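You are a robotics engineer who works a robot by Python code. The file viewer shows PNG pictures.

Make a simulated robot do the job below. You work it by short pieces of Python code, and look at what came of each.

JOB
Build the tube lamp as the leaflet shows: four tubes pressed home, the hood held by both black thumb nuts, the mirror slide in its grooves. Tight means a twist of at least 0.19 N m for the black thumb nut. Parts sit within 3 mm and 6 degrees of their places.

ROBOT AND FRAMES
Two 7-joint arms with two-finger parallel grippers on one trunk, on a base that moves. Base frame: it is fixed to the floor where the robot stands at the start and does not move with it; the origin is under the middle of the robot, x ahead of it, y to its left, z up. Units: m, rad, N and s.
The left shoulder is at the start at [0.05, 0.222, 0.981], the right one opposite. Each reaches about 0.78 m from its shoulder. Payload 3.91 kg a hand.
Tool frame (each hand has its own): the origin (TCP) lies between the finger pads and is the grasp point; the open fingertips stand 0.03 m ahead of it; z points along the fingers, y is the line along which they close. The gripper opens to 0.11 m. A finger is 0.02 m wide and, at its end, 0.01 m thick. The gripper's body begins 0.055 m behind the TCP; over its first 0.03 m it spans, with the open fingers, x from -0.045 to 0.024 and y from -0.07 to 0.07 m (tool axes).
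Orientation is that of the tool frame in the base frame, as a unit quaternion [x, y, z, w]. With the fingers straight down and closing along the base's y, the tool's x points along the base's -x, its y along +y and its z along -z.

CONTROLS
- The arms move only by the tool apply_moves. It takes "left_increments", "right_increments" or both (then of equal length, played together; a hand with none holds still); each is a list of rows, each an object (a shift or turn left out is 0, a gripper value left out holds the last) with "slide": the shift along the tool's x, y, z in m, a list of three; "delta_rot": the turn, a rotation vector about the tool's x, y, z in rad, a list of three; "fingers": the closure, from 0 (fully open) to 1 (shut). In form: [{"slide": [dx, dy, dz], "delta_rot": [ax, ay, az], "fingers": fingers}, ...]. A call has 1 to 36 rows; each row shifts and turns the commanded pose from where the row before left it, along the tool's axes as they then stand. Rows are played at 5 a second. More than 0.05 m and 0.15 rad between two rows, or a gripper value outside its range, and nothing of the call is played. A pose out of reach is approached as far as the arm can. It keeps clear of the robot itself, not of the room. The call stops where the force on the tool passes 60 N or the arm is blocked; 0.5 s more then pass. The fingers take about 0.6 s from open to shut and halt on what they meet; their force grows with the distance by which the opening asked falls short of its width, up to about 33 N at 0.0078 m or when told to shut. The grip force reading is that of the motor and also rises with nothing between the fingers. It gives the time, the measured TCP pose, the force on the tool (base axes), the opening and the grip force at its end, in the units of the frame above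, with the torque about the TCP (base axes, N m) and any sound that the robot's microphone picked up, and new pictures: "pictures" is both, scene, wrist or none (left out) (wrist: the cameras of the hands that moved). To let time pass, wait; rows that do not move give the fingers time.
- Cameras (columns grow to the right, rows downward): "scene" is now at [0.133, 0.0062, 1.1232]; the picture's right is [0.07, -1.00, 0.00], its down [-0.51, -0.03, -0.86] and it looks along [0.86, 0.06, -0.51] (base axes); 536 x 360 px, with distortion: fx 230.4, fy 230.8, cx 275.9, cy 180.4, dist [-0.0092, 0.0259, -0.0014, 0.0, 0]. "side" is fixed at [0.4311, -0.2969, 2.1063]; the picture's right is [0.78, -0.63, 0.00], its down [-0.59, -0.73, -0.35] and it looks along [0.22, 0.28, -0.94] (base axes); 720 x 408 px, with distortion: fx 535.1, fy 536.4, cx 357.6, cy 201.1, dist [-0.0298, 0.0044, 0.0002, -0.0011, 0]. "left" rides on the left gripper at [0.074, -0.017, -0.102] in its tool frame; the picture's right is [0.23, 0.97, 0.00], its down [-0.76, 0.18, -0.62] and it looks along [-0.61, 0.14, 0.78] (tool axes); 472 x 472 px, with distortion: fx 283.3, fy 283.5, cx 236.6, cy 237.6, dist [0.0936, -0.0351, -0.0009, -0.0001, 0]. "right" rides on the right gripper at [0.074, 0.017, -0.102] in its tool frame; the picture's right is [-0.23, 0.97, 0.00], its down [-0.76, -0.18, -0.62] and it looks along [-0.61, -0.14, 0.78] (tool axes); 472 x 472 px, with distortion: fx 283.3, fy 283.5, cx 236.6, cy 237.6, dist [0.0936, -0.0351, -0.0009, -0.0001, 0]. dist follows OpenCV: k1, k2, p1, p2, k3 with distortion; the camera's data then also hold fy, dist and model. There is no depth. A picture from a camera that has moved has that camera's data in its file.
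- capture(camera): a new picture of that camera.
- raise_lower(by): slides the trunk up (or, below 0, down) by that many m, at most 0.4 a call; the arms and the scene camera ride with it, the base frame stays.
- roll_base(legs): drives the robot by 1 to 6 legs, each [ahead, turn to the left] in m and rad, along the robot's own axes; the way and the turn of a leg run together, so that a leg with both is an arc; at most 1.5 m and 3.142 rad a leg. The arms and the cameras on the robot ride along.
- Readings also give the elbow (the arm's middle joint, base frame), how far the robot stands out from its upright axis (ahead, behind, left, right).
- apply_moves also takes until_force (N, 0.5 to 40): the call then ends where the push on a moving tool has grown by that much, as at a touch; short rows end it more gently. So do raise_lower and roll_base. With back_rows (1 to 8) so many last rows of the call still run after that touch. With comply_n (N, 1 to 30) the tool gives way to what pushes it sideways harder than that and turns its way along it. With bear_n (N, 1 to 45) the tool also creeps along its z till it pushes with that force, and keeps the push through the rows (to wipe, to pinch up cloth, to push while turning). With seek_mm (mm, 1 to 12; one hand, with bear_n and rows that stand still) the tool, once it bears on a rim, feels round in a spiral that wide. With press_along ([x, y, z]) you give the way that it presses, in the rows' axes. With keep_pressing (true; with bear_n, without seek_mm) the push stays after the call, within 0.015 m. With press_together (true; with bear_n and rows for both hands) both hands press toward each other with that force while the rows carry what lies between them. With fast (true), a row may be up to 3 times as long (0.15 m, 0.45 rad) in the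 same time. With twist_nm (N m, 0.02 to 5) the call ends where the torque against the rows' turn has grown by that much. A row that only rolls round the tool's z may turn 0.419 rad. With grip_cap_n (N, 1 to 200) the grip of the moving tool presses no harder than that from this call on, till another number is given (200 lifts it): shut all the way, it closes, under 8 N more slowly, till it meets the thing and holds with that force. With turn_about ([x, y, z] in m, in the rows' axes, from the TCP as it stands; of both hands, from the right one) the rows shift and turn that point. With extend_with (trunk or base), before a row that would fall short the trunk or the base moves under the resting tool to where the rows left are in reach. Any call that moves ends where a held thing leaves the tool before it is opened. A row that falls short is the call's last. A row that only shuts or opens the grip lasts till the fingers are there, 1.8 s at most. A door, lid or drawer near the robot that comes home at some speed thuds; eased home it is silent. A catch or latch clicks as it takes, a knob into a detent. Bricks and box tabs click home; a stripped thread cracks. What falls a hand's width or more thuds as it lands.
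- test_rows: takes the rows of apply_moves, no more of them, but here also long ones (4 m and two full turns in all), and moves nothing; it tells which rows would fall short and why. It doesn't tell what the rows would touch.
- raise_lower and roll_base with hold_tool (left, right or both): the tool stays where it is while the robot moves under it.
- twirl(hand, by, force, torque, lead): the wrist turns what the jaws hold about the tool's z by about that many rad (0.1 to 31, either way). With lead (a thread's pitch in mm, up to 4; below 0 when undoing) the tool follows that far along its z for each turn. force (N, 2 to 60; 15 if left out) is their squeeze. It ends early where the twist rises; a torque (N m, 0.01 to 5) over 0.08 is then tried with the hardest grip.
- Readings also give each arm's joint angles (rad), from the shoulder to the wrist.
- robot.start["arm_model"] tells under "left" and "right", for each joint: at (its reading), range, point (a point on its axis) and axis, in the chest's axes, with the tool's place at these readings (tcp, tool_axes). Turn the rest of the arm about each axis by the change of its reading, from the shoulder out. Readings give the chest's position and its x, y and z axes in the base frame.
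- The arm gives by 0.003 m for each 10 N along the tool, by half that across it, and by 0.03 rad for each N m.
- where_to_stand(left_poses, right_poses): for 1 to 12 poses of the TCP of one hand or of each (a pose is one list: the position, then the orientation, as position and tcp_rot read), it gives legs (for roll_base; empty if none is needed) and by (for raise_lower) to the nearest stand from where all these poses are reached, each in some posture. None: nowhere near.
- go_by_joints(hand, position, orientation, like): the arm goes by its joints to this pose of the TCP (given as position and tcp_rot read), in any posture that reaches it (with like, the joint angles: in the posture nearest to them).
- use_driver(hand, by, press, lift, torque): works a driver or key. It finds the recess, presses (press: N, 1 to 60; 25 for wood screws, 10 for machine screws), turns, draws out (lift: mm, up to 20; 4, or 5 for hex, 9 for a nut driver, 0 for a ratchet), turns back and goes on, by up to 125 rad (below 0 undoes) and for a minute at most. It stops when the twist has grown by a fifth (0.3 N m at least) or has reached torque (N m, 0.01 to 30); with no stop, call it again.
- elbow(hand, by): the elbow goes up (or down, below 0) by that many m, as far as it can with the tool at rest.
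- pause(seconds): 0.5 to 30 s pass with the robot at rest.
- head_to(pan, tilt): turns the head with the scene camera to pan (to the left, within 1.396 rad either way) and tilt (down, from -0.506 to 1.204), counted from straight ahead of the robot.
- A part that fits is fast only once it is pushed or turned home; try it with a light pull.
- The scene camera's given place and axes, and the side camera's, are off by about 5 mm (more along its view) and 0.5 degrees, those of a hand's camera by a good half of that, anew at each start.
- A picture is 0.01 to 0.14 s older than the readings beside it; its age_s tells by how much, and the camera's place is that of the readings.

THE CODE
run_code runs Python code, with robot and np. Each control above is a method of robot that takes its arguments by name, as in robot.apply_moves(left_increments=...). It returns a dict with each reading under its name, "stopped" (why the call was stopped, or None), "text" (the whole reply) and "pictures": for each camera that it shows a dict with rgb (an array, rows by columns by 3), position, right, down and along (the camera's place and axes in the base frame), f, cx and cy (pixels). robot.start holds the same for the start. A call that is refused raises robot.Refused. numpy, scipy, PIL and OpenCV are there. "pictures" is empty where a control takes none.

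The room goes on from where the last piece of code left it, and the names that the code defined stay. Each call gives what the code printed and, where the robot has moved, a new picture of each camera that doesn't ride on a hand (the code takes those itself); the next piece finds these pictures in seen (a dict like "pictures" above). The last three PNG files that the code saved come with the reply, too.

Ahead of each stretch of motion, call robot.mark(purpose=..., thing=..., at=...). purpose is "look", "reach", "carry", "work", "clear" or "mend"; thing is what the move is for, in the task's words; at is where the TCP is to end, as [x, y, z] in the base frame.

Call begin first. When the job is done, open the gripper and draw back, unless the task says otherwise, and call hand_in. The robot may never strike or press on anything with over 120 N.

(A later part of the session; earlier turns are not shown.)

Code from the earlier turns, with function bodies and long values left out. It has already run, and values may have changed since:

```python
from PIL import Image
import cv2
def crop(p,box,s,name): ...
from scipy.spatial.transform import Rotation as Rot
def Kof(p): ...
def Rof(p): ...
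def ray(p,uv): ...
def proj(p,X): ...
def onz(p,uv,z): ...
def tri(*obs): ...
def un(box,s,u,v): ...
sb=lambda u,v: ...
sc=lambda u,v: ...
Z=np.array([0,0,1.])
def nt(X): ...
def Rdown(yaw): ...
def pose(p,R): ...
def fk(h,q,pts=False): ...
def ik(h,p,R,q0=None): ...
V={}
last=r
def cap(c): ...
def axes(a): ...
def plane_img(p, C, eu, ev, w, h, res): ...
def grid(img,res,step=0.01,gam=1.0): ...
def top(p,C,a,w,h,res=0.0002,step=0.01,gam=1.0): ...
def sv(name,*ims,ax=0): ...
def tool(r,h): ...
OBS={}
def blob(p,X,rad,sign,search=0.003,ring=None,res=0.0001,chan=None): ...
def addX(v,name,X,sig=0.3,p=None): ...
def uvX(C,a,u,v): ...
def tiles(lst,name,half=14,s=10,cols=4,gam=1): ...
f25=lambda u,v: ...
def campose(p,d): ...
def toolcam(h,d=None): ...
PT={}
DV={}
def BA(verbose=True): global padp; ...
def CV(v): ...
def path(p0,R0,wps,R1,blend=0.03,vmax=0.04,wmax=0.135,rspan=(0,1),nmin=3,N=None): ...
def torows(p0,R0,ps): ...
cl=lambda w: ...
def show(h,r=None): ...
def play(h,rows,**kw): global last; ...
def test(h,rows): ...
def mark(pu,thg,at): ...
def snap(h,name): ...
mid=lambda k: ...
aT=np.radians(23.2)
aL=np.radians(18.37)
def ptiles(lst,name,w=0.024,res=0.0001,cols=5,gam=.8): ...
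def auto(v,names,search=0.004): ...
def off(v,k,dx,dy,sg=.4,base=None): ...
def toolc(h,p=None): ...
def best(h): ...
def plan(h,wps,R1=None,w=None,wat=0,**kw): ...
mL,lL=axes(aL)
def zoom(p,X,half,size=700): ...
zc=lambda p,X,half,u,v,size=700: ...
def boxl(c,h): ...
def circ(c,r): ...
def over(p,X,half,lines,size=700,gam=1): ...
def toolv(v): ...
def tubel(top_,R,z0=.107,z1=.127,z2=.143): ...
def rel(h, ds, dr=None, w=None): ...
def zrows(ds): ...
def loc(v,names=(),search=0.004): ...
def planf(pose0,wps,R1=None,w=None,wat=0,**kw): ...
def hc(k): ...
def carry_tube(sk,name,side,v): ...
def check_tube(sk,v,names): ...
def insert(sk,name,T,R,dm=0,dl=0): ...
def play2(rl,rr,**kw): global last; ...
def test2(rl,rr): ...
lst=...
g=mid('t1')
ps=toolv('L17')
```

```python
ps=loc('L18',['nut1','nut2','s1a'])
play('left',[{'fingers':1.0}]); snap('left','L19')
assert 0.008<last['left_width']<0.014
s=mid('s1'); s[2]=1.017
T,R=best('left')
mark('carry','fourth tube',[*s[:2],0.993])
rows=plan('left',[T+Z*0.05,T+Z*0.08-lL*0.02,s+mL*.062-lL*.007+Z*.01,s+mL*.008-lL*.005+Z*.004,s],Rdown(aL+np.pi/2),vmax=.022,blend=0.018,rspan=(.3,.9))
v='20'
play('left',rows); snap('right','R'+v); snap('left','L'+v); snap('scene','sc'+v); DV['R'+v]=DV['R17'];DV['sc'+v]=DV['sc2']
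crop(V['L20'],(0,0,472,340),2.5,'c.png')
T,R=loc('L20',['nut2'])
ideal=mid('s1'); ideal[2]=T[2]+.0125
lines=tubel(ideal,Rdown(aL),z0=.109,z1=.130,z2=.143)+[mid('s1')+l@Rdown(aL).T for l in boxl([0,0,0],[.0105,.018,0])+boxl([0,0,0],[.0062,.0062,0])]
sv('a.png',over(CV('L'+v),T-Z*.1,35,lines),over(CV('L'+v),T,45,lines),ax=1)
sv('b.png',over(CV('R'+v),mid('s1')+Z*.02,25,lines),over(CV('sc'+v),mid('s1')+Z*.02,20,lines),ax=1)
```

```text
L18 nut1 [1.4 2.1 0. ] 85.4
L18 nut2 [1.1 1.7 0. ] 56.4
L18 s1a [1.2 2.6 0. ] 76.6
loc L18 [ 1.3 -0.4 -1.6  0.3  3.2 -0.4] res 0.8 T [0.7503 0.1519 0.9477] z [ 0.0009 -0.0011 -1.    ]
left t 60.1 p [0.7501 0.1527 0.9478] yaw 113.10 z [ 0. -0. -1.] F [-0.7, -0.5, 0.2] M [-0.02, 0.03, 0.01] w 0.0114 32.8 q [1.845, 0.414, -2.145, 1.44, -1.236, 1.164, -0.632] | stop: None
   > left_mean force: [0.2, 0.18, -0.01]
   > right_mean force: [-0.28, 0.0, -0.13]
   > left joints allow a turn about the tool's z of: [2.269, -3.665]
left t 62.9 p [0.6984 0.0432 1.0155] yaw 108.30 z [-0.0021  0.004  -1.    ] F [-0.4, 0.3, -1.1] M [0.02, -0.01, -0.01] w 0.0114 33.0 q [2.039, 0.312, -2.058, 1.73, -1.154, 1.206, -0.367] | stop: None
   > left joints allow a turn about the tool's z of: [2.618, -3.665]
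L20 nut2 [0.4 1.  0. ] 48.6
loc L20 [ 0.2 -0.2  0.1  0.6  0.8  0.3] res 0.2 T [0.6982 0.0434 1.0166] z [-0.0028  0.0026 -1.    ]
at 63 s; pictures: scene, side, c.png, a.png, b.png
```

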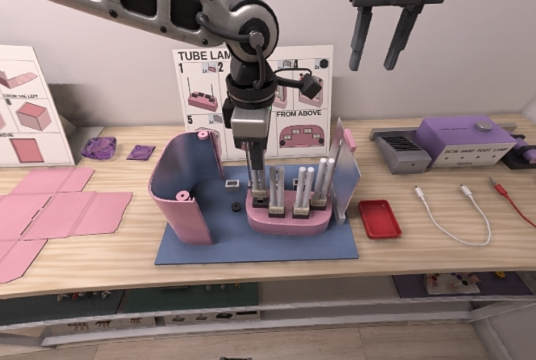

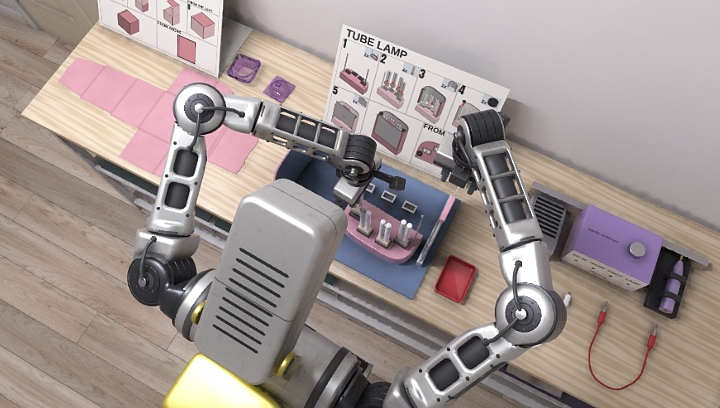

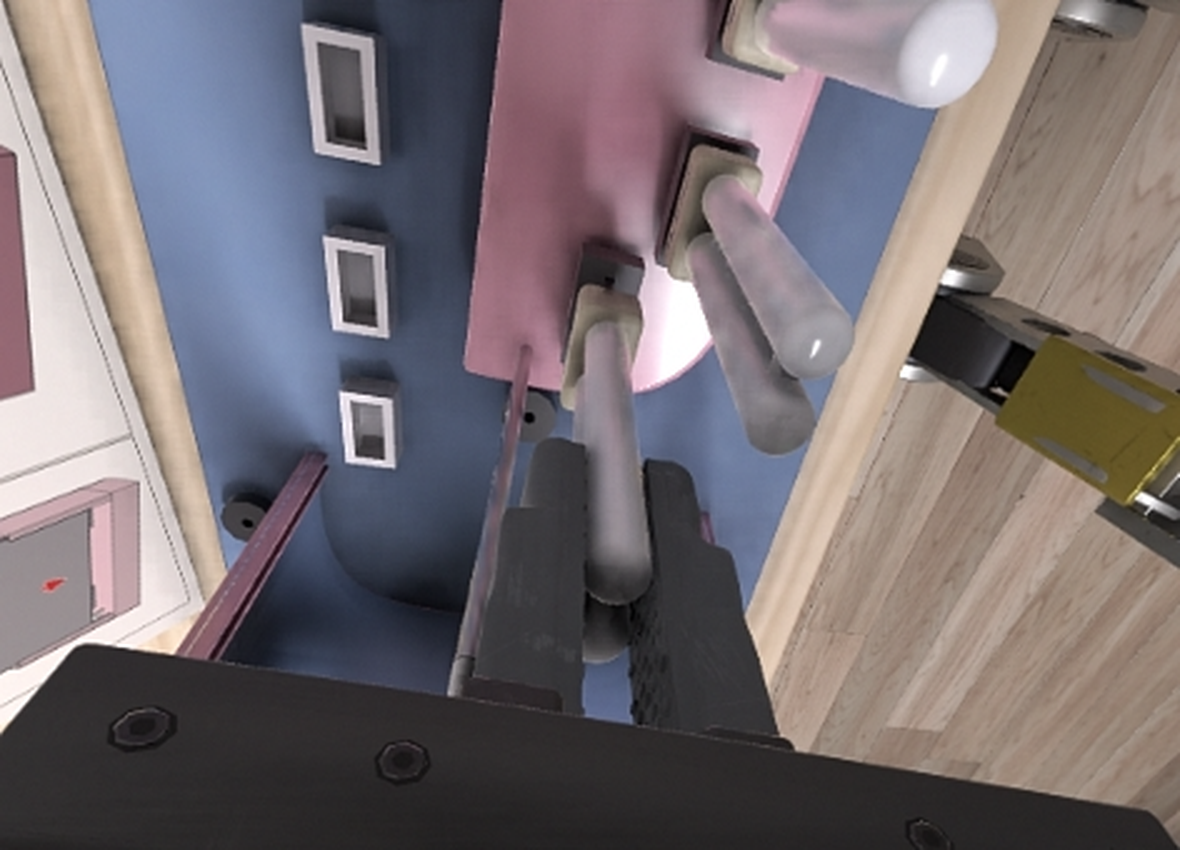

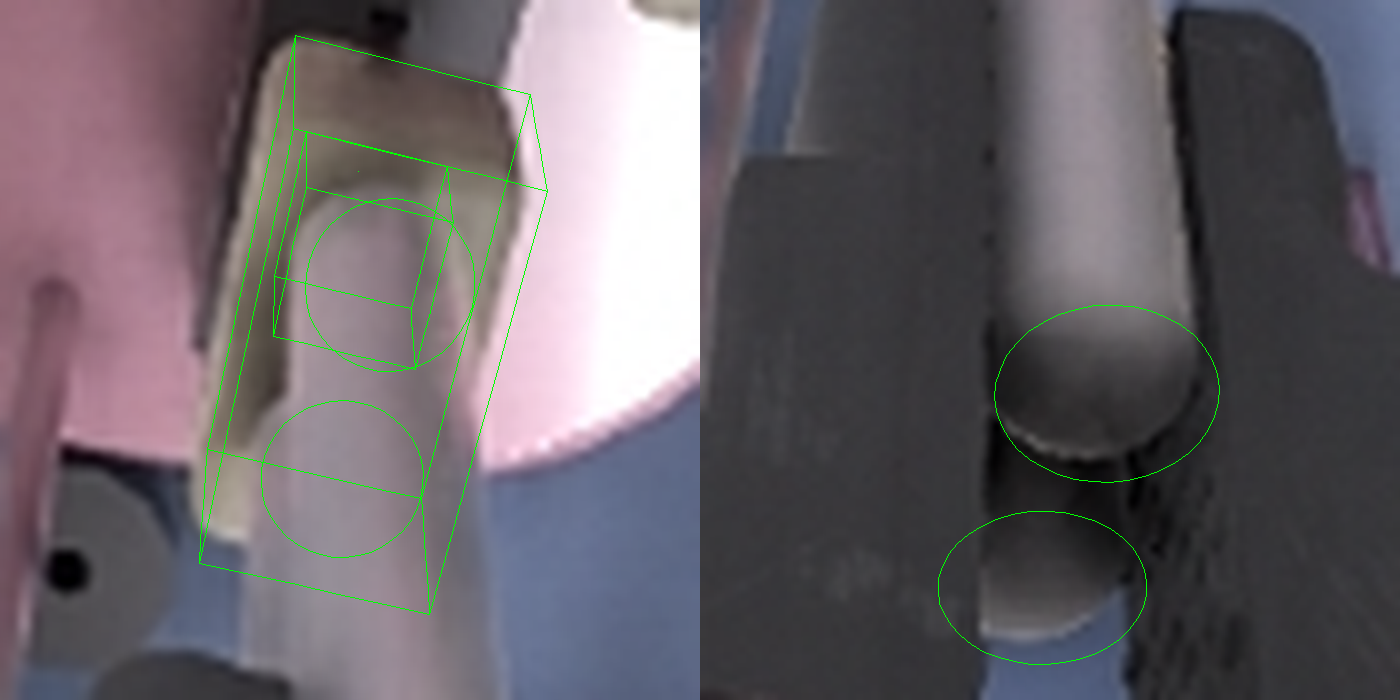

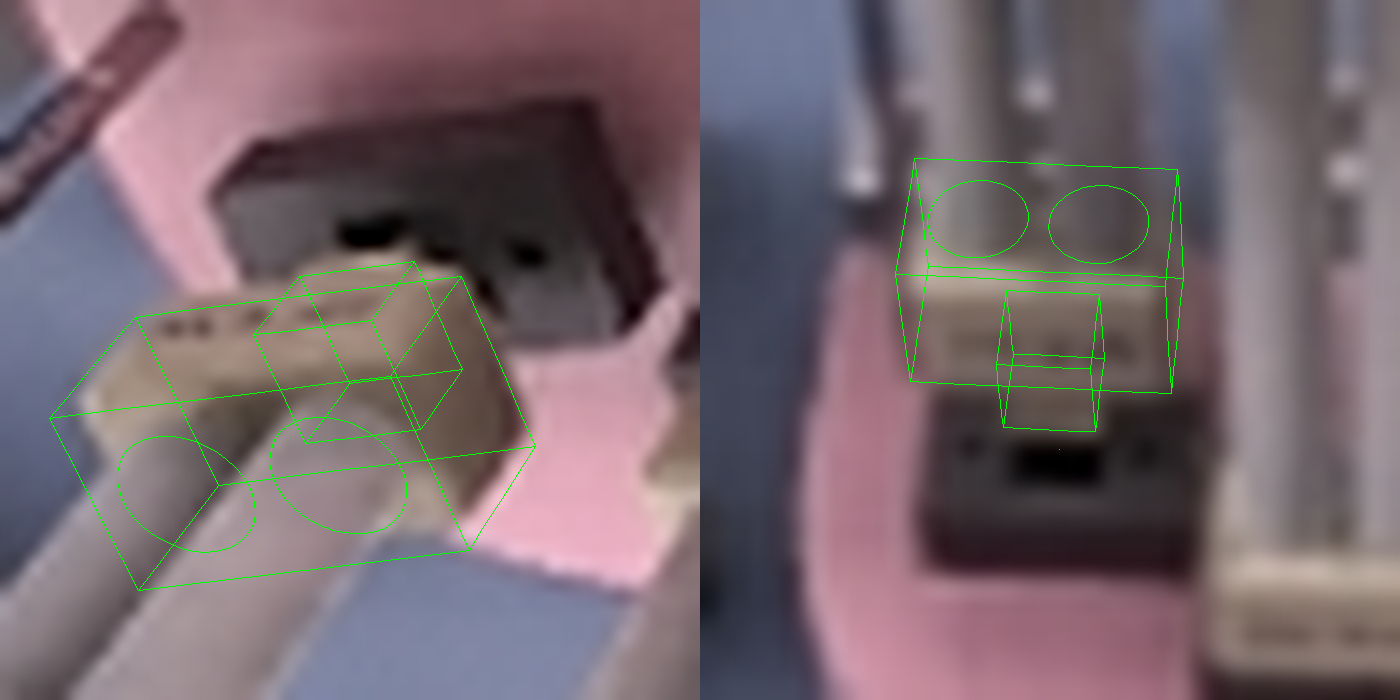

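```python
T,R=loc('L20',['nut1'],search=.003)
s=mid('s1')-mL*.0002; Rg=Rdown(aL+np.pi/2)
mark('work','fourth tube',[*s[:2],0.993])
zs=[1.0135,1.010,1.007,1.004,1.001,.998,.9955,.993,.991,.989,.987,.985]
play('left',torows(T,R,[(np.array([s[0],s[1],z]),Rg) for z in zs]),until_force=12); print(toolc('left')[0])
assert 'snap' in last['text']
play('left',zrows([-.0013,0,0]))
snap('right','R21');DV['R21']=DV['R17'];snap('scene','sc21');DV['sc21']=DV['sc2'];snap('side','side21');DV['side21']=DV['side0']
crop(V['R21'],(0,80,260,290),5,'a.png')
# hood outline, before the shift and now
eM=(PT['eye1']+PT['eye2'])/2; d=PT['eye2']-PT['eye1']; aH=np.arctan2(d[1],d[0]); print(np.degrees(aH),np.linalg.norm(d),np.linalg.norm(PT['rodLtop']-PT['rodRtop']))
sh=np.array([.0295,0,0])
sv('b.png',top(CV('L1'),eM+axes(aH)[1]*.03,aH,.11,.22,.00025),top(CV('sc2'),eM+axes(aH)[1]*.03,aH,.11,.22,.00025),top(CV('sc21'),eM+sh+axes(aH)[1]*.03,aH,.11,.22,.00025),ax=1)
```

```text
L20 nut1 [0.2 0.1 0. ] 61.5
loc L20 [ 0.3 -0.2  0.   0.5  0.9  0.5] res 0.3 T [0.6981 0.0433 1.0167] z [-0.003   0.0025 -1.    ]
left t 65.7 p [0.6968 0.0427 0.9939] yaw 108.23 z [ 0.0023  0.0032 -1.    ] F [1.0, -0.7, 0.2] M [0.03, 0.02, 0.0] w 0.0114 33.3 q [2.0, 0.309, -2.08, 1.744, -1.203, 1.162, -0.344] | stop: stopped in row 12 (left hand): the force on the tool changed by as much as was asked; the commanded pose now lies on the row's line, as far along as the tool got
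   > left joints allow a turn about the tool's z of: [2.618, -3.665]
   > heard: snap
[0.6985 0.0437 0.9948]
left t 66.4 p [0.6967 0.0426 0.994 ] yaw 108.39 z [ 0.0023  0.0032 -1.    ] F [0.5, 2.9, -2.7] M [-0.01, -0.02, 0.01] w 0.0114 32.9 q [2.0, 0.307, -2.08, 1.745, -1.203, 1.162, -0.34] | stop: None
   > left_mean force: [1.77, 2.59, -2.03]
   > right_mean force: [-0.38, -0.4, 0.14]
   > left joints allow a turn about the tool's z of: [2.618, -3.665]
21.69679712089248 0.17104667333365428 0.17178922233288543
at 66 s; pictures: scene, side, a.png, b.png
```

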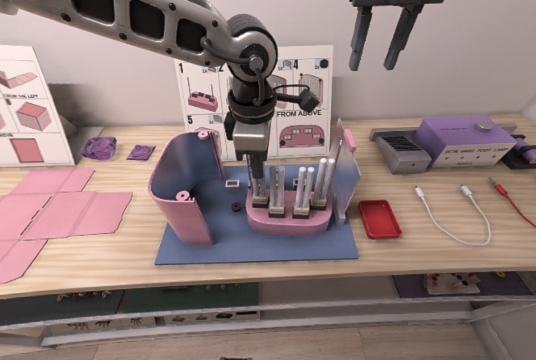

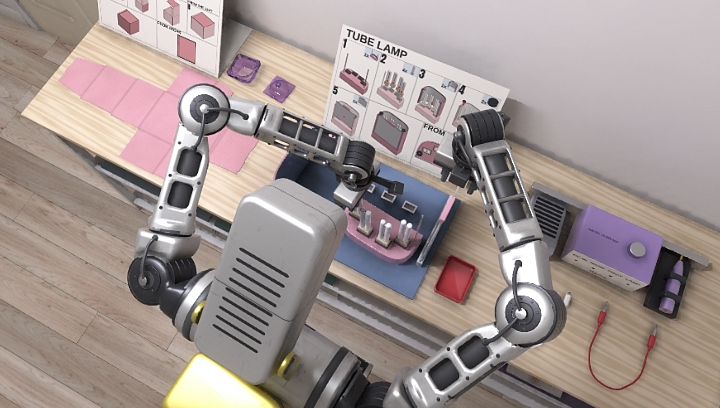

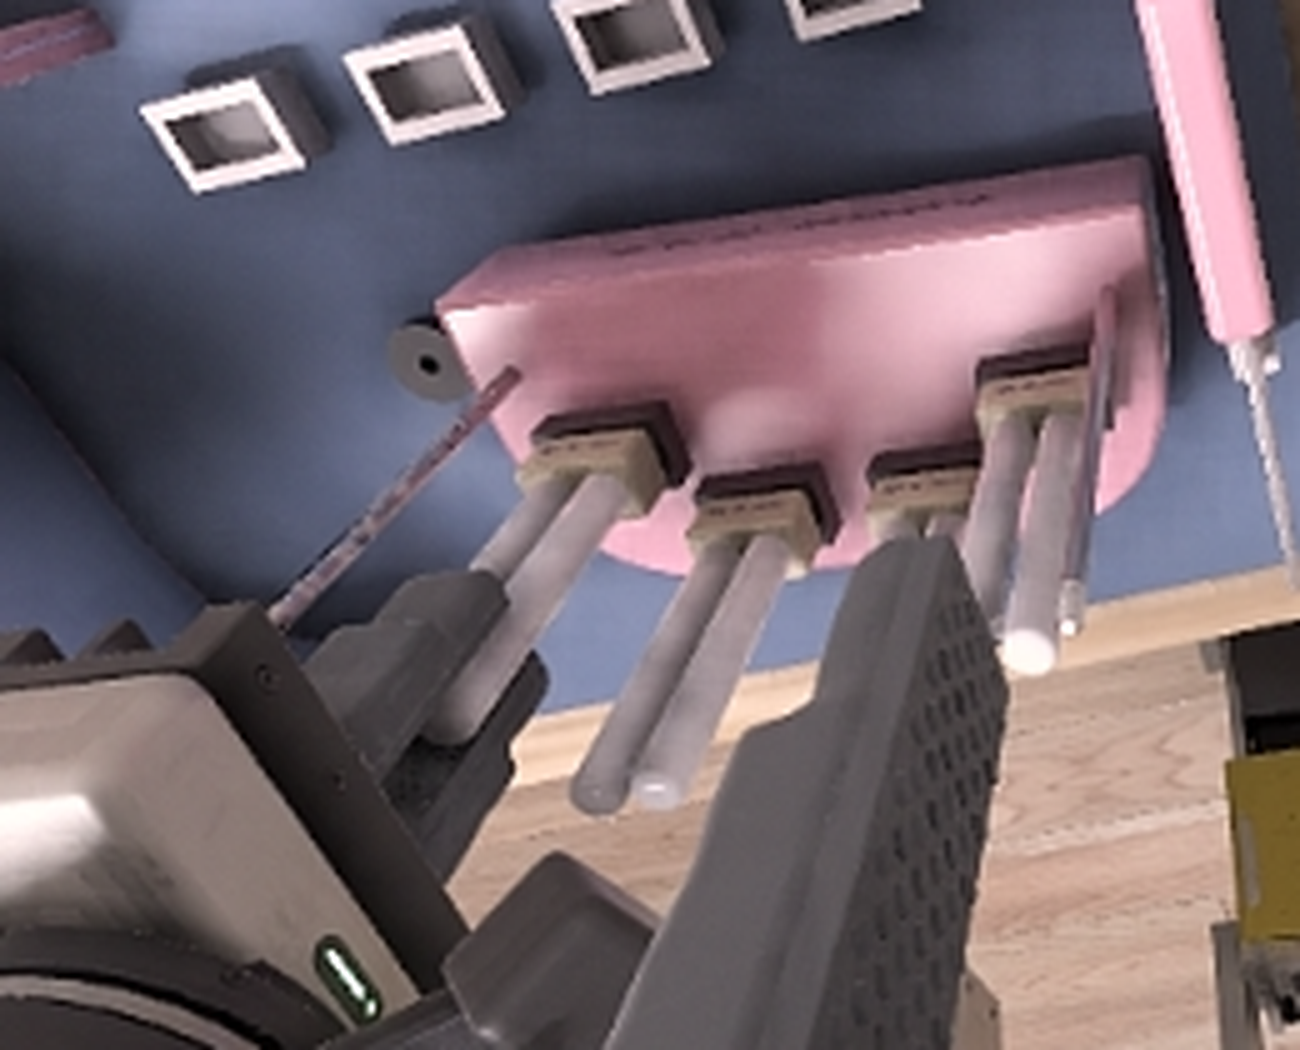

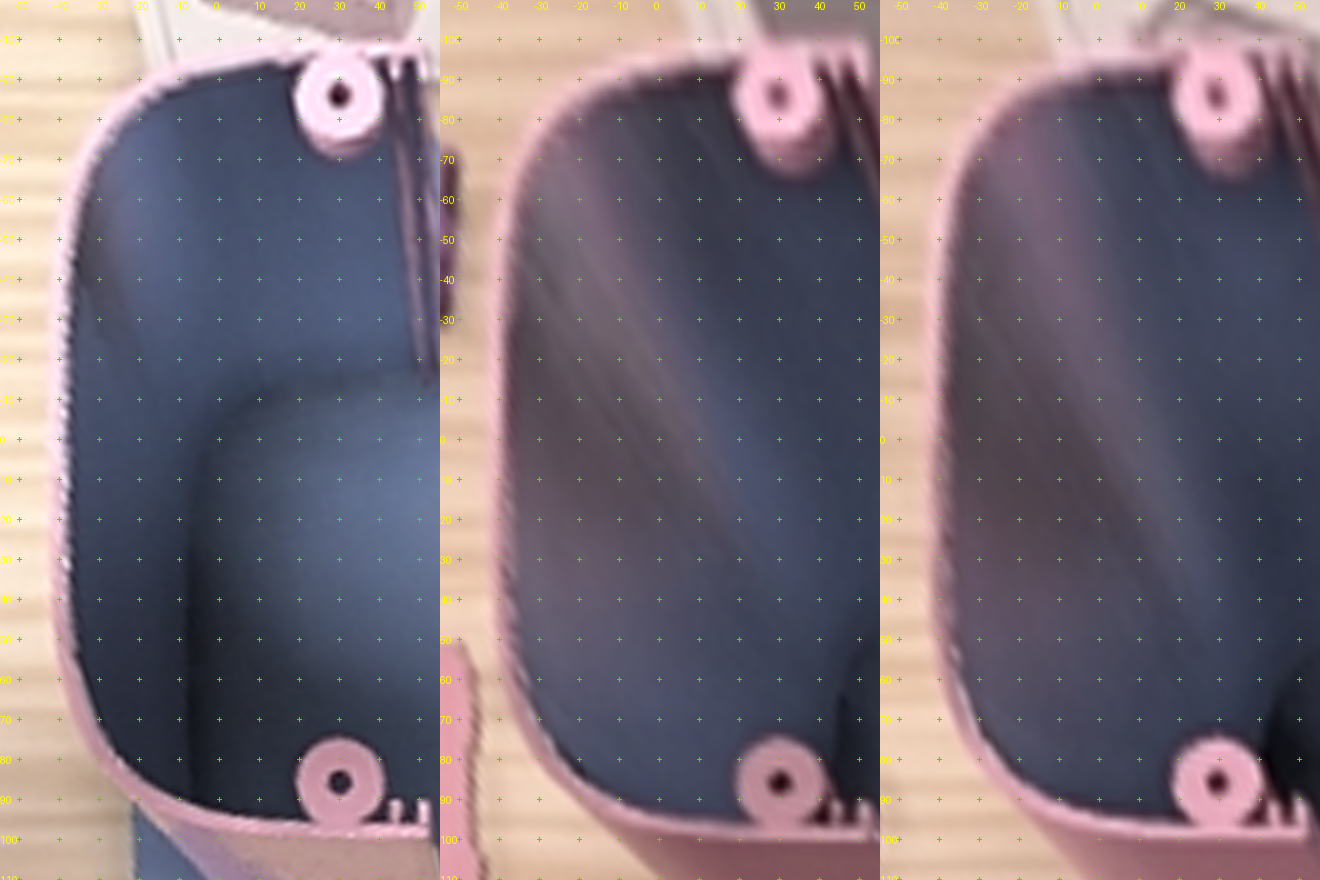

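```python
CL=(PT['rodLtop']+PT['rodRtop'])/2
def camat(h,T,R):
    c=toolcam(h); q=dict(c); q['position']=T+R@c['position']; q['right'],q['down'],q['along']=(R@Rof(c)).T; return q
wait2=CL+mL*.06-lL*.28; wait2[2]=1.16
for yaw in(-190,-200,-210,-220): print(yaw,proj(camat('right',wait2,Rdown(np.radians(yaw))),[PT['rodLtop']+Z*.02,PT['rodRtop']+Z*.02,PT['nut1'],PT['nut2'],PT['matFR']]).round(0).tolist())
```

```text
-190 [[55.0, 359.0], [140.0, 300.0], [107.0, 256.0], [21.0, 242.0], [250.0, 208.0]]
-200 [[106.0, 372.0], [171.0, 309.0], [142.0, 270.0], [65.0, 267.0], [270.0, 205.0]]
-210 [[153.0, 381.0], [203.0, 314.0], [175.0, 280.0], [106.0, 286.0], [290.0, 198.0]]
-220 [[197.0, 385.0], [234.0, 316.0], [207.0, 285.0], [145.0, 298.0], [310.0, 189.0]]
at 66 s; pictures: none, as the robot has not moved
```

```python
def Rt(yaw,tilt): return Rdown(yaw)@Rot.from_rotvec([0,-tilt,0]).as_matrix()  # fingers lean to the tool's -x
wait2=CL+mL*.08-lL*.24; wait2[2]=1.13
for yaw in(-200,-210,-220,-230):
  for tl in(25,32): print(yaw,tl,proj(camat('right',wait2,Rt(np.radians(yaw),np.radians(tl))),[PT['rodLtop']+Z*.02,PT['rodRtop']+Z*.02,PT['rodRtop'],PT['nut2'],PT['matFR']]).round(0).tolist())
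Rw=Rt(np.radians(-222),np.radians(32))
rr=plan('right',[wait2],Rw,vmax=.03); test('right',rr)
```

```text
-200 25 [[132.0, 294.0], [197.0, 248.0], [196.0, 231.0], [46.0, 182.0], [281.0, 99.0]]
-200 32 [[129.0, 270.0], [193.0, 228.0], [192.0, 211.0], [31.0, 155.0], [277.0, 63.0]]
-210 25 [[173.0, 294.0], [225.0, 247.0], [224.0, 231.0], [94.0, 197.0], [304.0, 85.0]]
-210 32 [[170.0, 269.0], [221.0, 226.0], [220.0, 210.0], [83.0, 170.0], [302.0, 47.0]]
-220 25 [[211.0, 292.0], [253.0, 244.0], [251.0, 228.0], [136.0, 205.0], [329.0, 66.0]]
-220 32 [[208.0, 267.0], [249.0, 223.0], [247.0, 207.0], [127.0, 178.0], [328.0, 25.0]]
-230 25 [[248.0, 289.0], [281.0, 239.0], [278.0, 223.0], [174.0, 209.0], [353.0, 41.0]]
-230 32 [[244.0, 263.0], [277.0, 218.0], [274.0, 201.0], [167.0, 182.0], [356.0, -4.0]]
12 every row is in reach
at 66 s; pictures: scene, side
```

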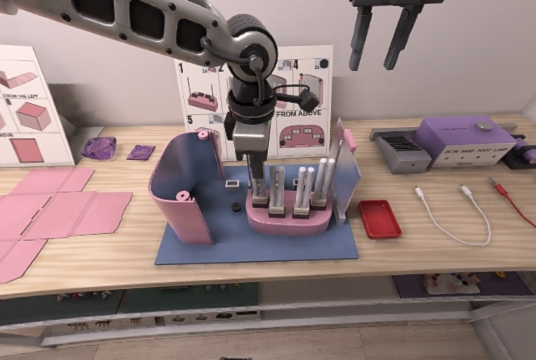

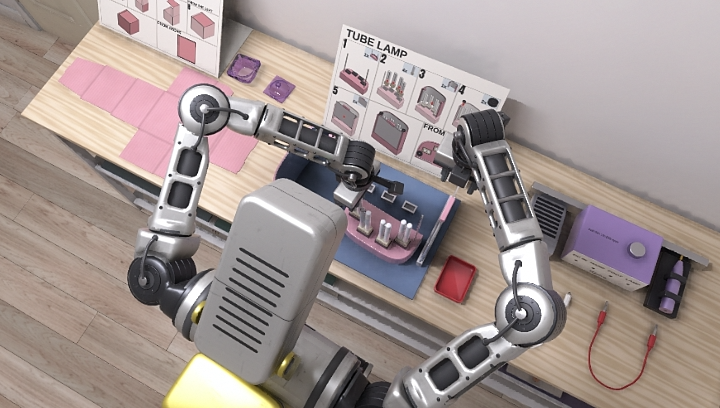

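```python
nH,tH=axes(aH)
gH=eM+sh+tH*.0702; gH[2]=0.964
mark('clear','fourth tube',[*mid('s1')[:2],1.09])
play('left',[{'fingers':cl(.024)}])
rl=plan('left',[np.r_[mid('s1')[:2],1.02],np.r_[mid('s1')[:2],1.11],gH+Z*.13,gH+Z*.055],Rdown(aH),vmax=.032,blend=.04,rspan=(.25,.92))
rr=plan('right',[wait2],Rw,w=.06,wat=2,vmax=.03)
test2(rl,rr)
mark('reach','hood',gH)
play2(rl,rr)
def snapall(v):
    snap('right','R'+v); snap('left','L'+v); snap('scene','sc'+v);snap('side','side'+v); DV['sc'+v]=DV['sc2'];DV['side'+v]=DV['side0']
snapall('22')
crop(V['L22'],(0,0,472,340),2.5,'a.png');crop(V['R22'],(0,0,472,340),2.5,'b.png')
```

```text
left t 67.2 p [0.6958 0.0417 0.9953] yaw 108.39 z [ 0.0023  0.0032 -1.    ] F [0.4, -0.3, 0.1] M [0.02, 0.01, -0.03] w 0.0244 0.0 q [2.002, 0.307, -2.079, 1.744, -1.201, 1.164, -0.34] | stop: None
   > left_mean force: [0.37, 1.25, -0.58]
   > right_mean force: [-0.15, 0.39, 0.15]
   > left joints allow a turn about the tool's z of: [2.618, -3.665]
19 every row is in reach
left t 71.5 p [0.6464 0.236  1.0195] yaw 21.56 z [ 0.0027 -0.0036 -1.    ] F [0.4, 0.2, -0.2] M [0.01, 0.03, 0.0] w 0.0244 0.0 q [1.953, 0.925, -1.97, 1.834, -1.372, 1.426, -2.262] | stop: None
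   > left joints allow a turn about the tool's z of: [0.698, -5.411]
   > right joints allow a turn about the tool's z of: [1.745, -4.538]
right t 71.5 p [ 0.8905 -0.2133  1.1307] yaw 138.11 z [-0.3916  0.3539 -0.8493] F [0.9, 0.6, -0.1] M [0.02, -0.01, -0.01] w 0.0602 0.1 q [2.012, 0.66, -2.075, 0.962, -0.621, 1.733, 1.347] | stop: None
   > left joints allow a turn about the tool's z of: [0.698, -5.411]
   > right joints allow a turn about the tool's z of: [1.745, -4.538]
at 71 s; pictures: scene, side, a.png, b.png
```

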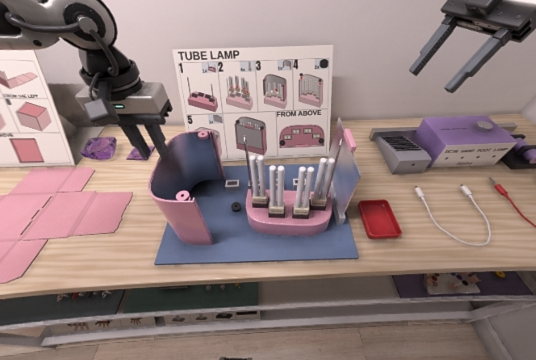

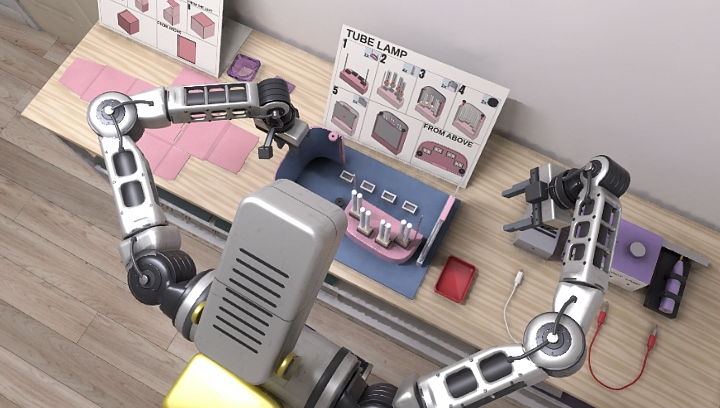

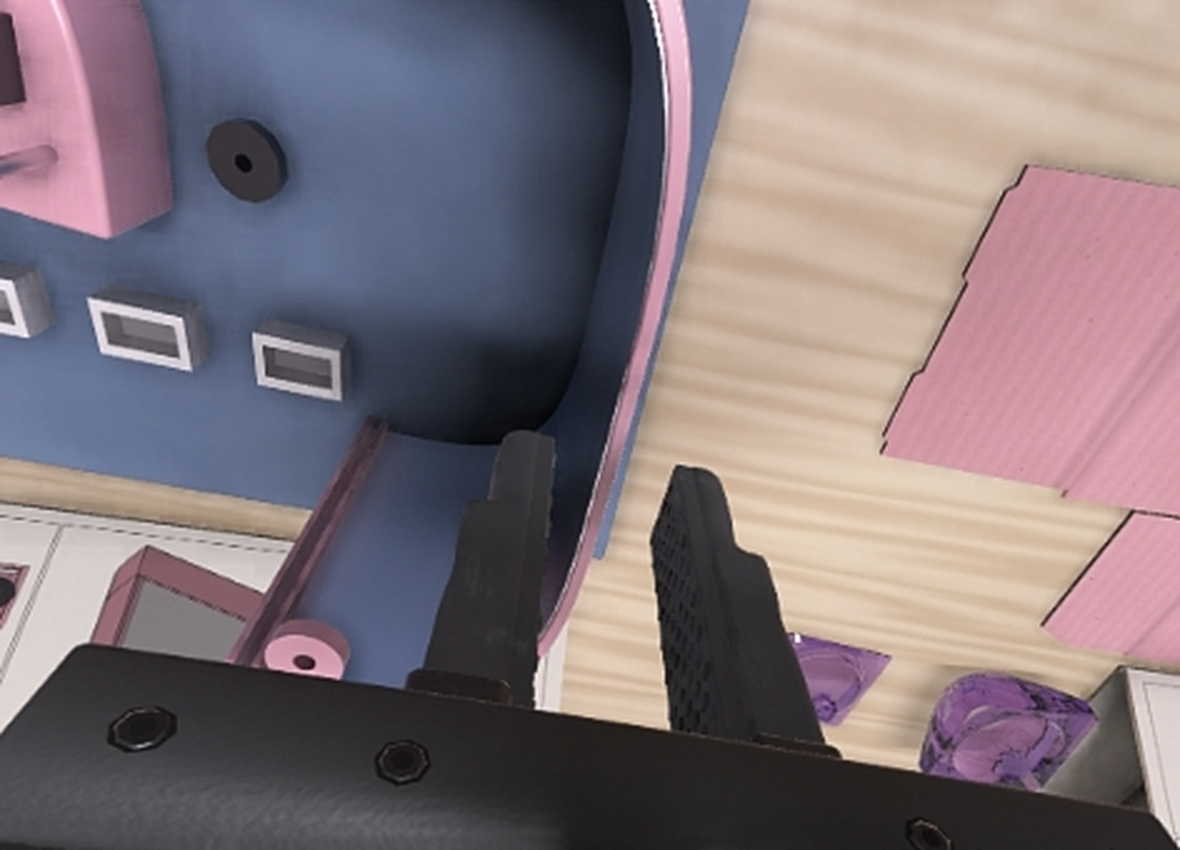

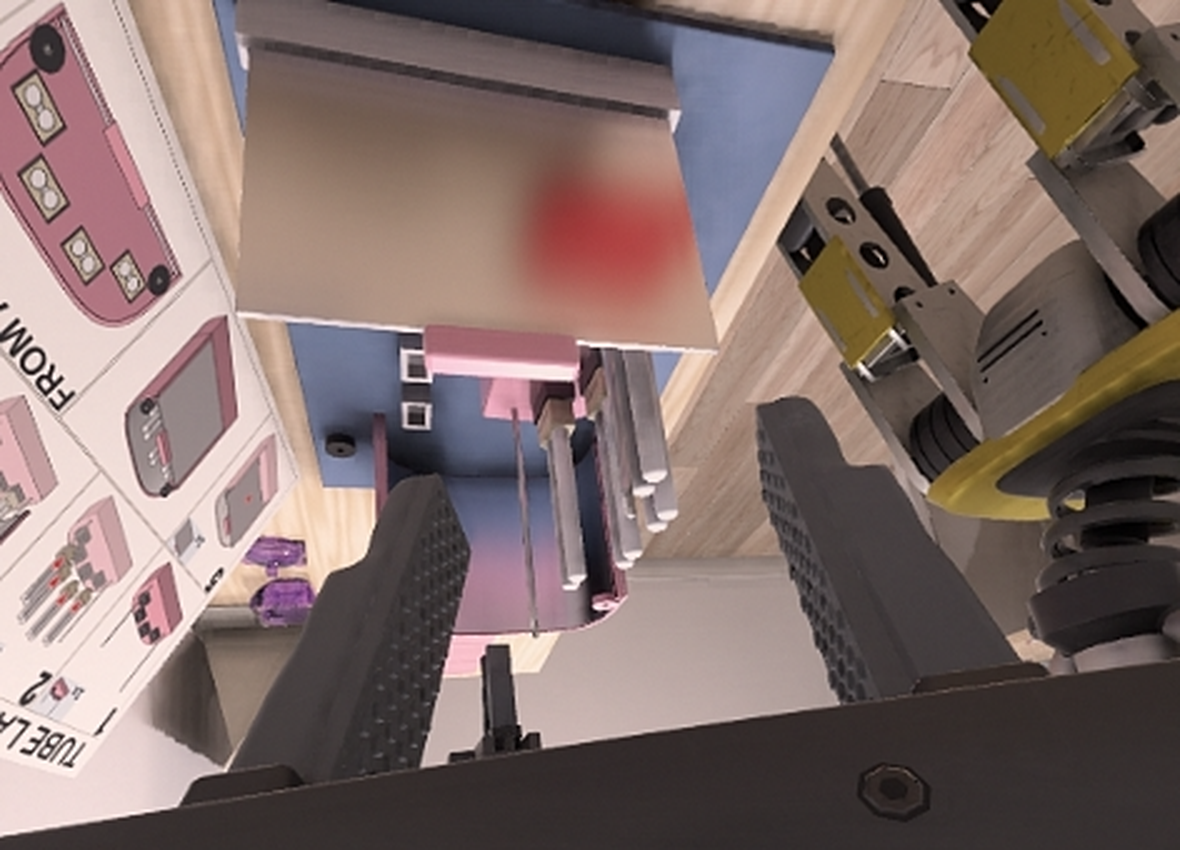

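```python
h4,e=tri((CV('R9'),f25(768,229)),(CV('R13'),f25(959,178)),(CV('R17'),f25(421,186)));print(h4,e)
h2,e=tri((CV('L17'),f25(643,76)),(CV('L22'),f25(140,333)),(CV('R17'),f25(210,241)));print(h2,e)
for i in range(1,5): PT[f'h{i}']=h2+(h4-h2)*(i-2)/2
sv('a.png',top(CV('L17'),PT['h2'],aT,.05,.04,.0001,.005),top(CV('R13'),PT['h3'],aT,.05,.04,.0001,.005),ax=1)
PT['eyeB']=PT['eye2']+sh
tl=[('R22',k) for k in('rodLtop','rodRtop','slN','slF','matFR','nut2','eyeA','h1')]+[('sc22',k) for k in('rodLtop','rodRtop','eyeA','eyeB')]+[('side22',k) for k in('rodLtop','rodRtop','eyeB')]+[('L22','eyeB')]
tiles([(V[v],proj(CV(v),PT[k])[0],v+k) for v,k in tl],'b.png')
```

```text
[ 0.8229 -0.0122  0.8276] [array([0.7, 0.3]), array([-0.6, -0. ]), array([-0.2, -0.2])]
[0.7746 0.0971 0.8274] [array([-0.8,  1. ]), array([-0.2,  0.4]), array([0.8, 0.5])]
at 71 s; pictures: a.png, b.png
```

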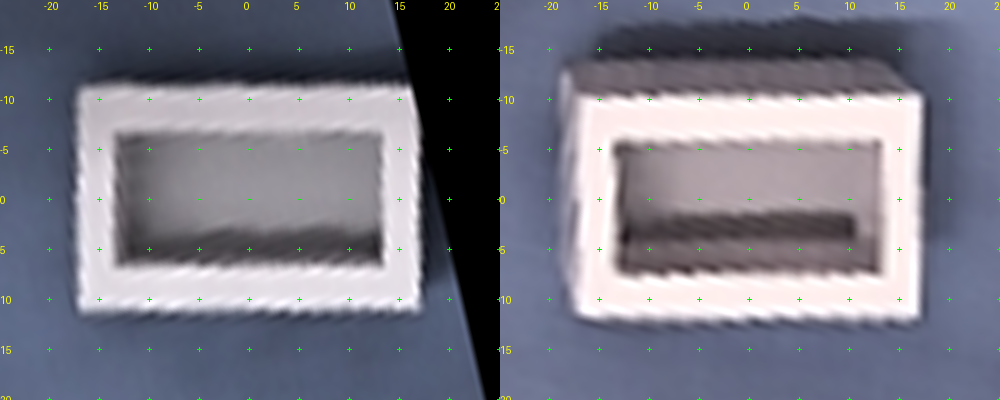

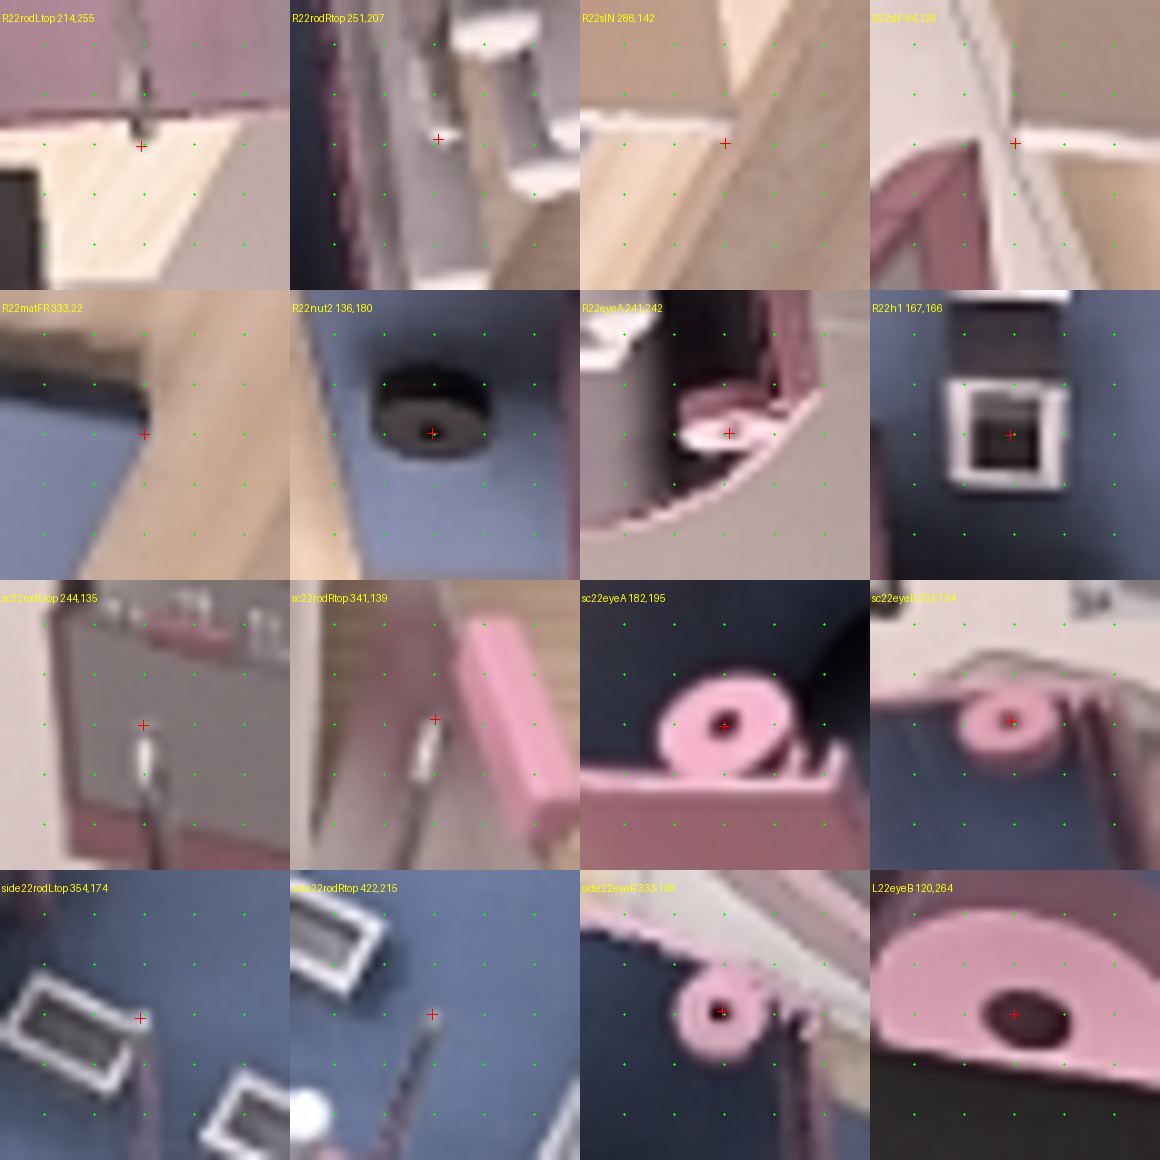

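```python
def frame(v,k,search=.004):
    p=CV(v); m_,l_=axes(aT); res=.0001
    g=plane_img(p,PT[k],-l_,-m_,.06,.05,res).astype(np.float32).min(2)
    yy,xx=np.mgrid[-140:141,-200:201]*res
    ins=lambda a,b:((abs(xx)<=a)&(abs(yy)<=b))
    a=(ins(.0172,.0112)&~ins(.0135,.0067)).astype(np.float32); b=(ins(.0192,.0132)&~ins(.0115,.0047)).astype(np.float32)-a
    s=cv2.filter2D(g,-1,a/a.sum()-b/b.sum()); H,W=g.shape; yy,xx=np.mgrid[0:H,0:W]; yy=(yy-(H-1)/2)*res;xx=(xx-(W-1)/2)*res
    s[np.hypot(xx,yy)>search]=-1e9; i=np.unravel_index(s.argmax(),s.shape)
    addX(v,k,PT[k]-l_*xx[i]-m_*yy[i],.3,p); print(v,k,round(xx[i]*1000,1),round(yy[i]*1000,1),round(float(s[i])))
for v,ks in{'R9':[4],'R13':[3,4],'R17':[2,3,4],'L17':[2],'L18':[2],'L20':[1,2,3],'L22':[1,2],'R22':[1]}.items():
    for i in ks: frame(v,f'h{i}')
for i in range(1,5):
    frame('side22',f'h{i}'); OBS[('side0',f'h{i}')]=OBS.pop(('side22',f'h{i}'))
def pxo(v,k,du,dv,sg=.5,to=None): OBS[(to or v,k)]=(proj(CV(v),PT[k])[0]+[du,dv],sg)
for k,du,dv in[('rodLtop',0,-.9),('rodRtop',-.2,-.4),('slN',.6,-1.2),('slF',.3,-.9),('matFR',.6,-.7),('nut2',.1,0),('eyeA',0,-.3)]: pxo('R22',k,du,dv)
print(V['sc22']['position'],V['sc2']['position'],V['sc22']['along'],V['sc2']['along'])
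pxo('sc22','eyeA',.1,-.1,.3,'sc2');pxo('sc22','eyeB',-.3,0,.3,'sc2');pxo('side22','eyeB',-.2,0,.3,'side0');pxo('L22','eyeB',1.3,.6,.4)
auto('L22',['nut1'])
BA()
d=PT['eyeB']-PT['eyeA'];print(np.degrees(np.arctan2(d[1],d[0])),np.linalg.norm(d))
d=PT['rodLtop']-PT['rodRtop'];print(np.degrees(np.arctan2(-d[0],d[1])),np.linalg.norm(d))
```

```text
R9 h4 0.0 1.2 113
R13 h3 -0.2 0.8 117
R13 h4 0.2 1.2 111
R17 h2 -0.5 0.0 110
R17 h3 -0.2 0.6 111
R17 h4 -0.0 1.0 109
L17 h2 -0.2 -0.2 123
L18 h2 -0.2 -0.2 108
L20 h1 -0.5 -0.8 109
L20 h2 -0.5 -0.4 104
L20 h3 -0.2 0.2 100
L22 h1 -0.6 -0.8 91
L22 h2 -0.4 -0.4 104
R22 h1 0.5 -1.0 84
side22 h1 -0.7 -0.2 67
side22 h2 -0.4 0.4 80
side22 h3 -0.2 0.8 86
side22 h4 0.0 1.6 82
[ 0.4316 -0.1006  1.295 ] [ 0.4316 -0.1006  1.2949] [ 0.6134  0.2408 -0.7522] [ 0.6134  0.2408 -0.7522]
L22 nut1 [0.1 0.5 0. ] 39.4
pad left 0.36
pad right 0.57
L1 19 rms 0.13 max 0.54 rodRtop [-0.2  0.1  0.1 -1.2 -1.3  0.2]
L17 8 rms 0.18 max 0.50 t1a [-0.1  1.1  0.2 -0.8  0.4 -0.9]
L18 4 rms 0.10 max 0.20 nut1 [ 0.9 -0.2 -0.9  0.4  2.6 -0.2]
L20 5 rms 0.07 max 0.10 nut2 [ 0.2 -0.1  0.2  0.2  0.3  1. ]
L22 4 rms 0.07 max 0.12 nut1 [ 0.   0.   0.  -0.2  0.4 -0.4]
R1 21 rms 0.12 max 0.29 matFR [-0.1  0.2 -0.7  1.3  0.3  0.2]
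R12 4 rms 0.07 max 0.16 s2b [-0.4  0.  -0.1  0.  -1.2  0.1]
R13 8 rms 0.16 max 0.44 t1b [ 0.9 -0.4 -0.2  0.4  0.8  0.7]
R16 2 rms 0.05 max 0.10 s1b [-0.7 -0.3 -0.2  0.9 -1.6 -0.6]
R17 11 rms 0.11 max 0.35 matFR [ 0.   0.2  0.2 -1.2 -0.  -0.6]
R2 12 rms 0.19 max 0.67 rodRtop [-0.   0.3 -0.2 -0.3 -0.   0.9]
R22 8 rms 0.20 max 0.43 rodLtop [-0.2  0.2  0.1 -0.7 -0.2 -0.5]
R3 11 rms 0.11 max 0.27 t2b [-0.3  0.6  0.3  0.6 -0.3 -0.7]
R6 7 rms 0.12 max 0.26 s3b [-0.5 -1.1  0.1  0.7  0.1 -0.1]
R9 10 rms 0.20 max 0.54 t1a [ 0.6 -1.3  0.8  0.7  1.   0.9]
sc0 7 rms 0.15 max 0.32 matFR [-0.2 -0.1 -0.2  0.4  1.5 -2.4]
sc1 10 rms 0.21 max 0.57 slN [-0.1  0.   0.1  0.4 -0.4  0.2]
sc2 22 rms 0.12 max 0.33 t4a [ 0.1  0.1 -0.1 -0.6  0.   0.1]
side0 29 rms 0.21 max 0.62 rodRtop [ 0.   0.   0.  -0.  -0.2 -0.1]
left [-3.3 -0.5 -4.4 -3.6  1.6 -2.8]
right [-2.1  0.4  7.3  4.2  1.5 -2.9]
scene [-0.1  6.  -2.4 -3.  -3.5 -1.2]
side [ 0.1  1.   1.4 -0.7 -3.5 -1. ]
pad [0.0097 0.0294 0.0011]
eye1 [0.563  0.1393 0.9736] [0.6 0.7 1.8]
eye2 [0.7223 0.2026 0.9737] [0.5 0.5 1.5]
eyeA [0.592  0.1394 0.9739] [0.7 0.5 1.5]
eyeB [0.7515 0.2031 0.9739] [0.9 0.5 1.6]
h1 [0.7511 0.1527 0.8266] [0.4 0.4 1.5]
h2 [0.7749 0.0977 0.8268] [0.4 0.4 1.5]
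h3 [0.7985 0.0426 0.8271] [0.4 0.4 1.6]
h4 [ 0.8222 -0.0125  0.8269] [0.4 0.4 1.6]
matFL [0.5045 0.2083 0.8069] [0.7 1.  2.2]
matFR [ 0.6784 -0.1935  0.8078] [0.6 0.5 1.5]
nut1 [0.6928 0.111  0.822 ] [0.4 0.4 1.5]
nut2 [0.7835 0.2337 0.8219] [0.5 0.8 1.9]
rodLtop [0.712  0.0726 1.0355] [0.4 0.4 1.5]
rodRtop [ 0.7664 -0.0906  1.0353] [0.4 0.3 1.4]
s1a [0.6936 0.0549 0.873 ] [0.3 0.3 1.4]
s1b [0.7009 0.0331 0.873 ] [0.3 0.3 1.4]
s2a [0.6829 0.0113 0.8732] [0.4 0.3 1.4]
s2b [ 0.6902 -0.0105  0.8733] [0.4 0.3 1.4]
s3a [ 0.6993 -0.038   0.8735] [0.4 0.3 1.4]
s3b [ 0.7065 -0.0597  0.8733] [0.4 0.3 1.4]
s4a [ 0.734  -0.0664  0.8735] [0.4 0.3 1.4]
s4b [ 0.7412 -0.0881  0.8736] [0.4 0.4 1.5]
slF [ 0.9211 -0.0667  0.9768] [0.5 0.5 1.3]
slN [ 0.7491 -0.141   0.9774] [0.5 0.4 1.3]
t1a [0.7482 0.1595 0.9589] [0.4 0.4 1.4]
t1b [0.7539 0.1461 0.959 ] [0.4 0.4 1.4]
t2a [0.772  0.1046 0.9588] [0.4 0.4 1.4]
t2b [0.7778 0.0913 0.9588] [0.4 0.4 1.4]
t3a [0.7957 0.0493 0.9585] [0.4 0.4 1.5]
t3b [0.8015 0.0363 0.9583] [0.4 0.4 1.5]
t4a [ 0.8196 -0.0056  0.958 ] [0.4 0.3 1.5]
t4b [ 0.8253 -0.019   0.9583] [0.4 0.4 1.5]
21.755261506135533 0.17180881568198988
18.457672465865812 0.17203392582833615
at 71 s; pictures: none, as the robot has not moved
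```

```python
aH=np.radians(21.73);nH,tH=axes(aH);eM=(PT['eyeA']+PT['eyeB'])/2
aL=np.radians(18.42);mL,lL=axes(aL);CL=(PT['rodLtop']+PT['rodRtop'])/2
gH=eM+tH*.0704; gH[2]=0.964
ps=toolv('L22');print(ps[0],gH)
sv('c.png',top(CV('L22'),np.r_[gH[:2],eM[2]],aH,.03,.08,.0001,.005))
mark('reach','hood',gH)
play('left',planf(ps,[gH+Z*.04,gH],Rdown(aH),w=.016,vmax=.02,rspan=(0,.4)))
snap('left','L23')
assert np.linalg.norm(best('left')[0]-gH)<0.0025 and np.linalg.norm(last['left_contact_force'])<3
play('left',[{'fingers':1.0}]); snapall('24');DV['R24']=DV['R22']
crop(V['L23'],(0,0,472,340),2.5,'a.png');crop(V['L24'],(0,0,472,340),2.5,'b.png')
```

```text
[0.6471 0.2357 1.0189] [0.6457 0.2367 0.964 ]
left t 72.6 p [0.6448 0.2362 0.9639] yaw 21.56 z [-0.0031  0.0055 -1.    ] F [0.7, -1.1, -0.7] M [0.0, -0.01, -0.02] w 0.0161 0.1 q [1.84, 0.918, -2.009, 1.84, -1.471, 1.319, -2.238] | stop: None
   > left joints allow a turn about the tool's z of: [0.698, -5.236]
left t 73.2 p [0.6443 0.2378 0.9645] yaw 21.56 z [-0.0027  0.0036 -1.    ] F [-0.3, 1.4, 0.7] M [-0.04, 0.0, 0.04] w 0.0036 32.5 q [1.841, 0.922, -2.009, 1.84, -1.471, 1.321, -2.238] | stop: None
   > left_mean force: [-0.47, 0.36, 0.64]
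   > right_mean force: [-0.06, -0.64, 0.15]
   > left joints allow a turn about the tool's z of: [0.698, -5.236]
at 73 s; pictures: scene, side, c.png, a.png, b.png
```

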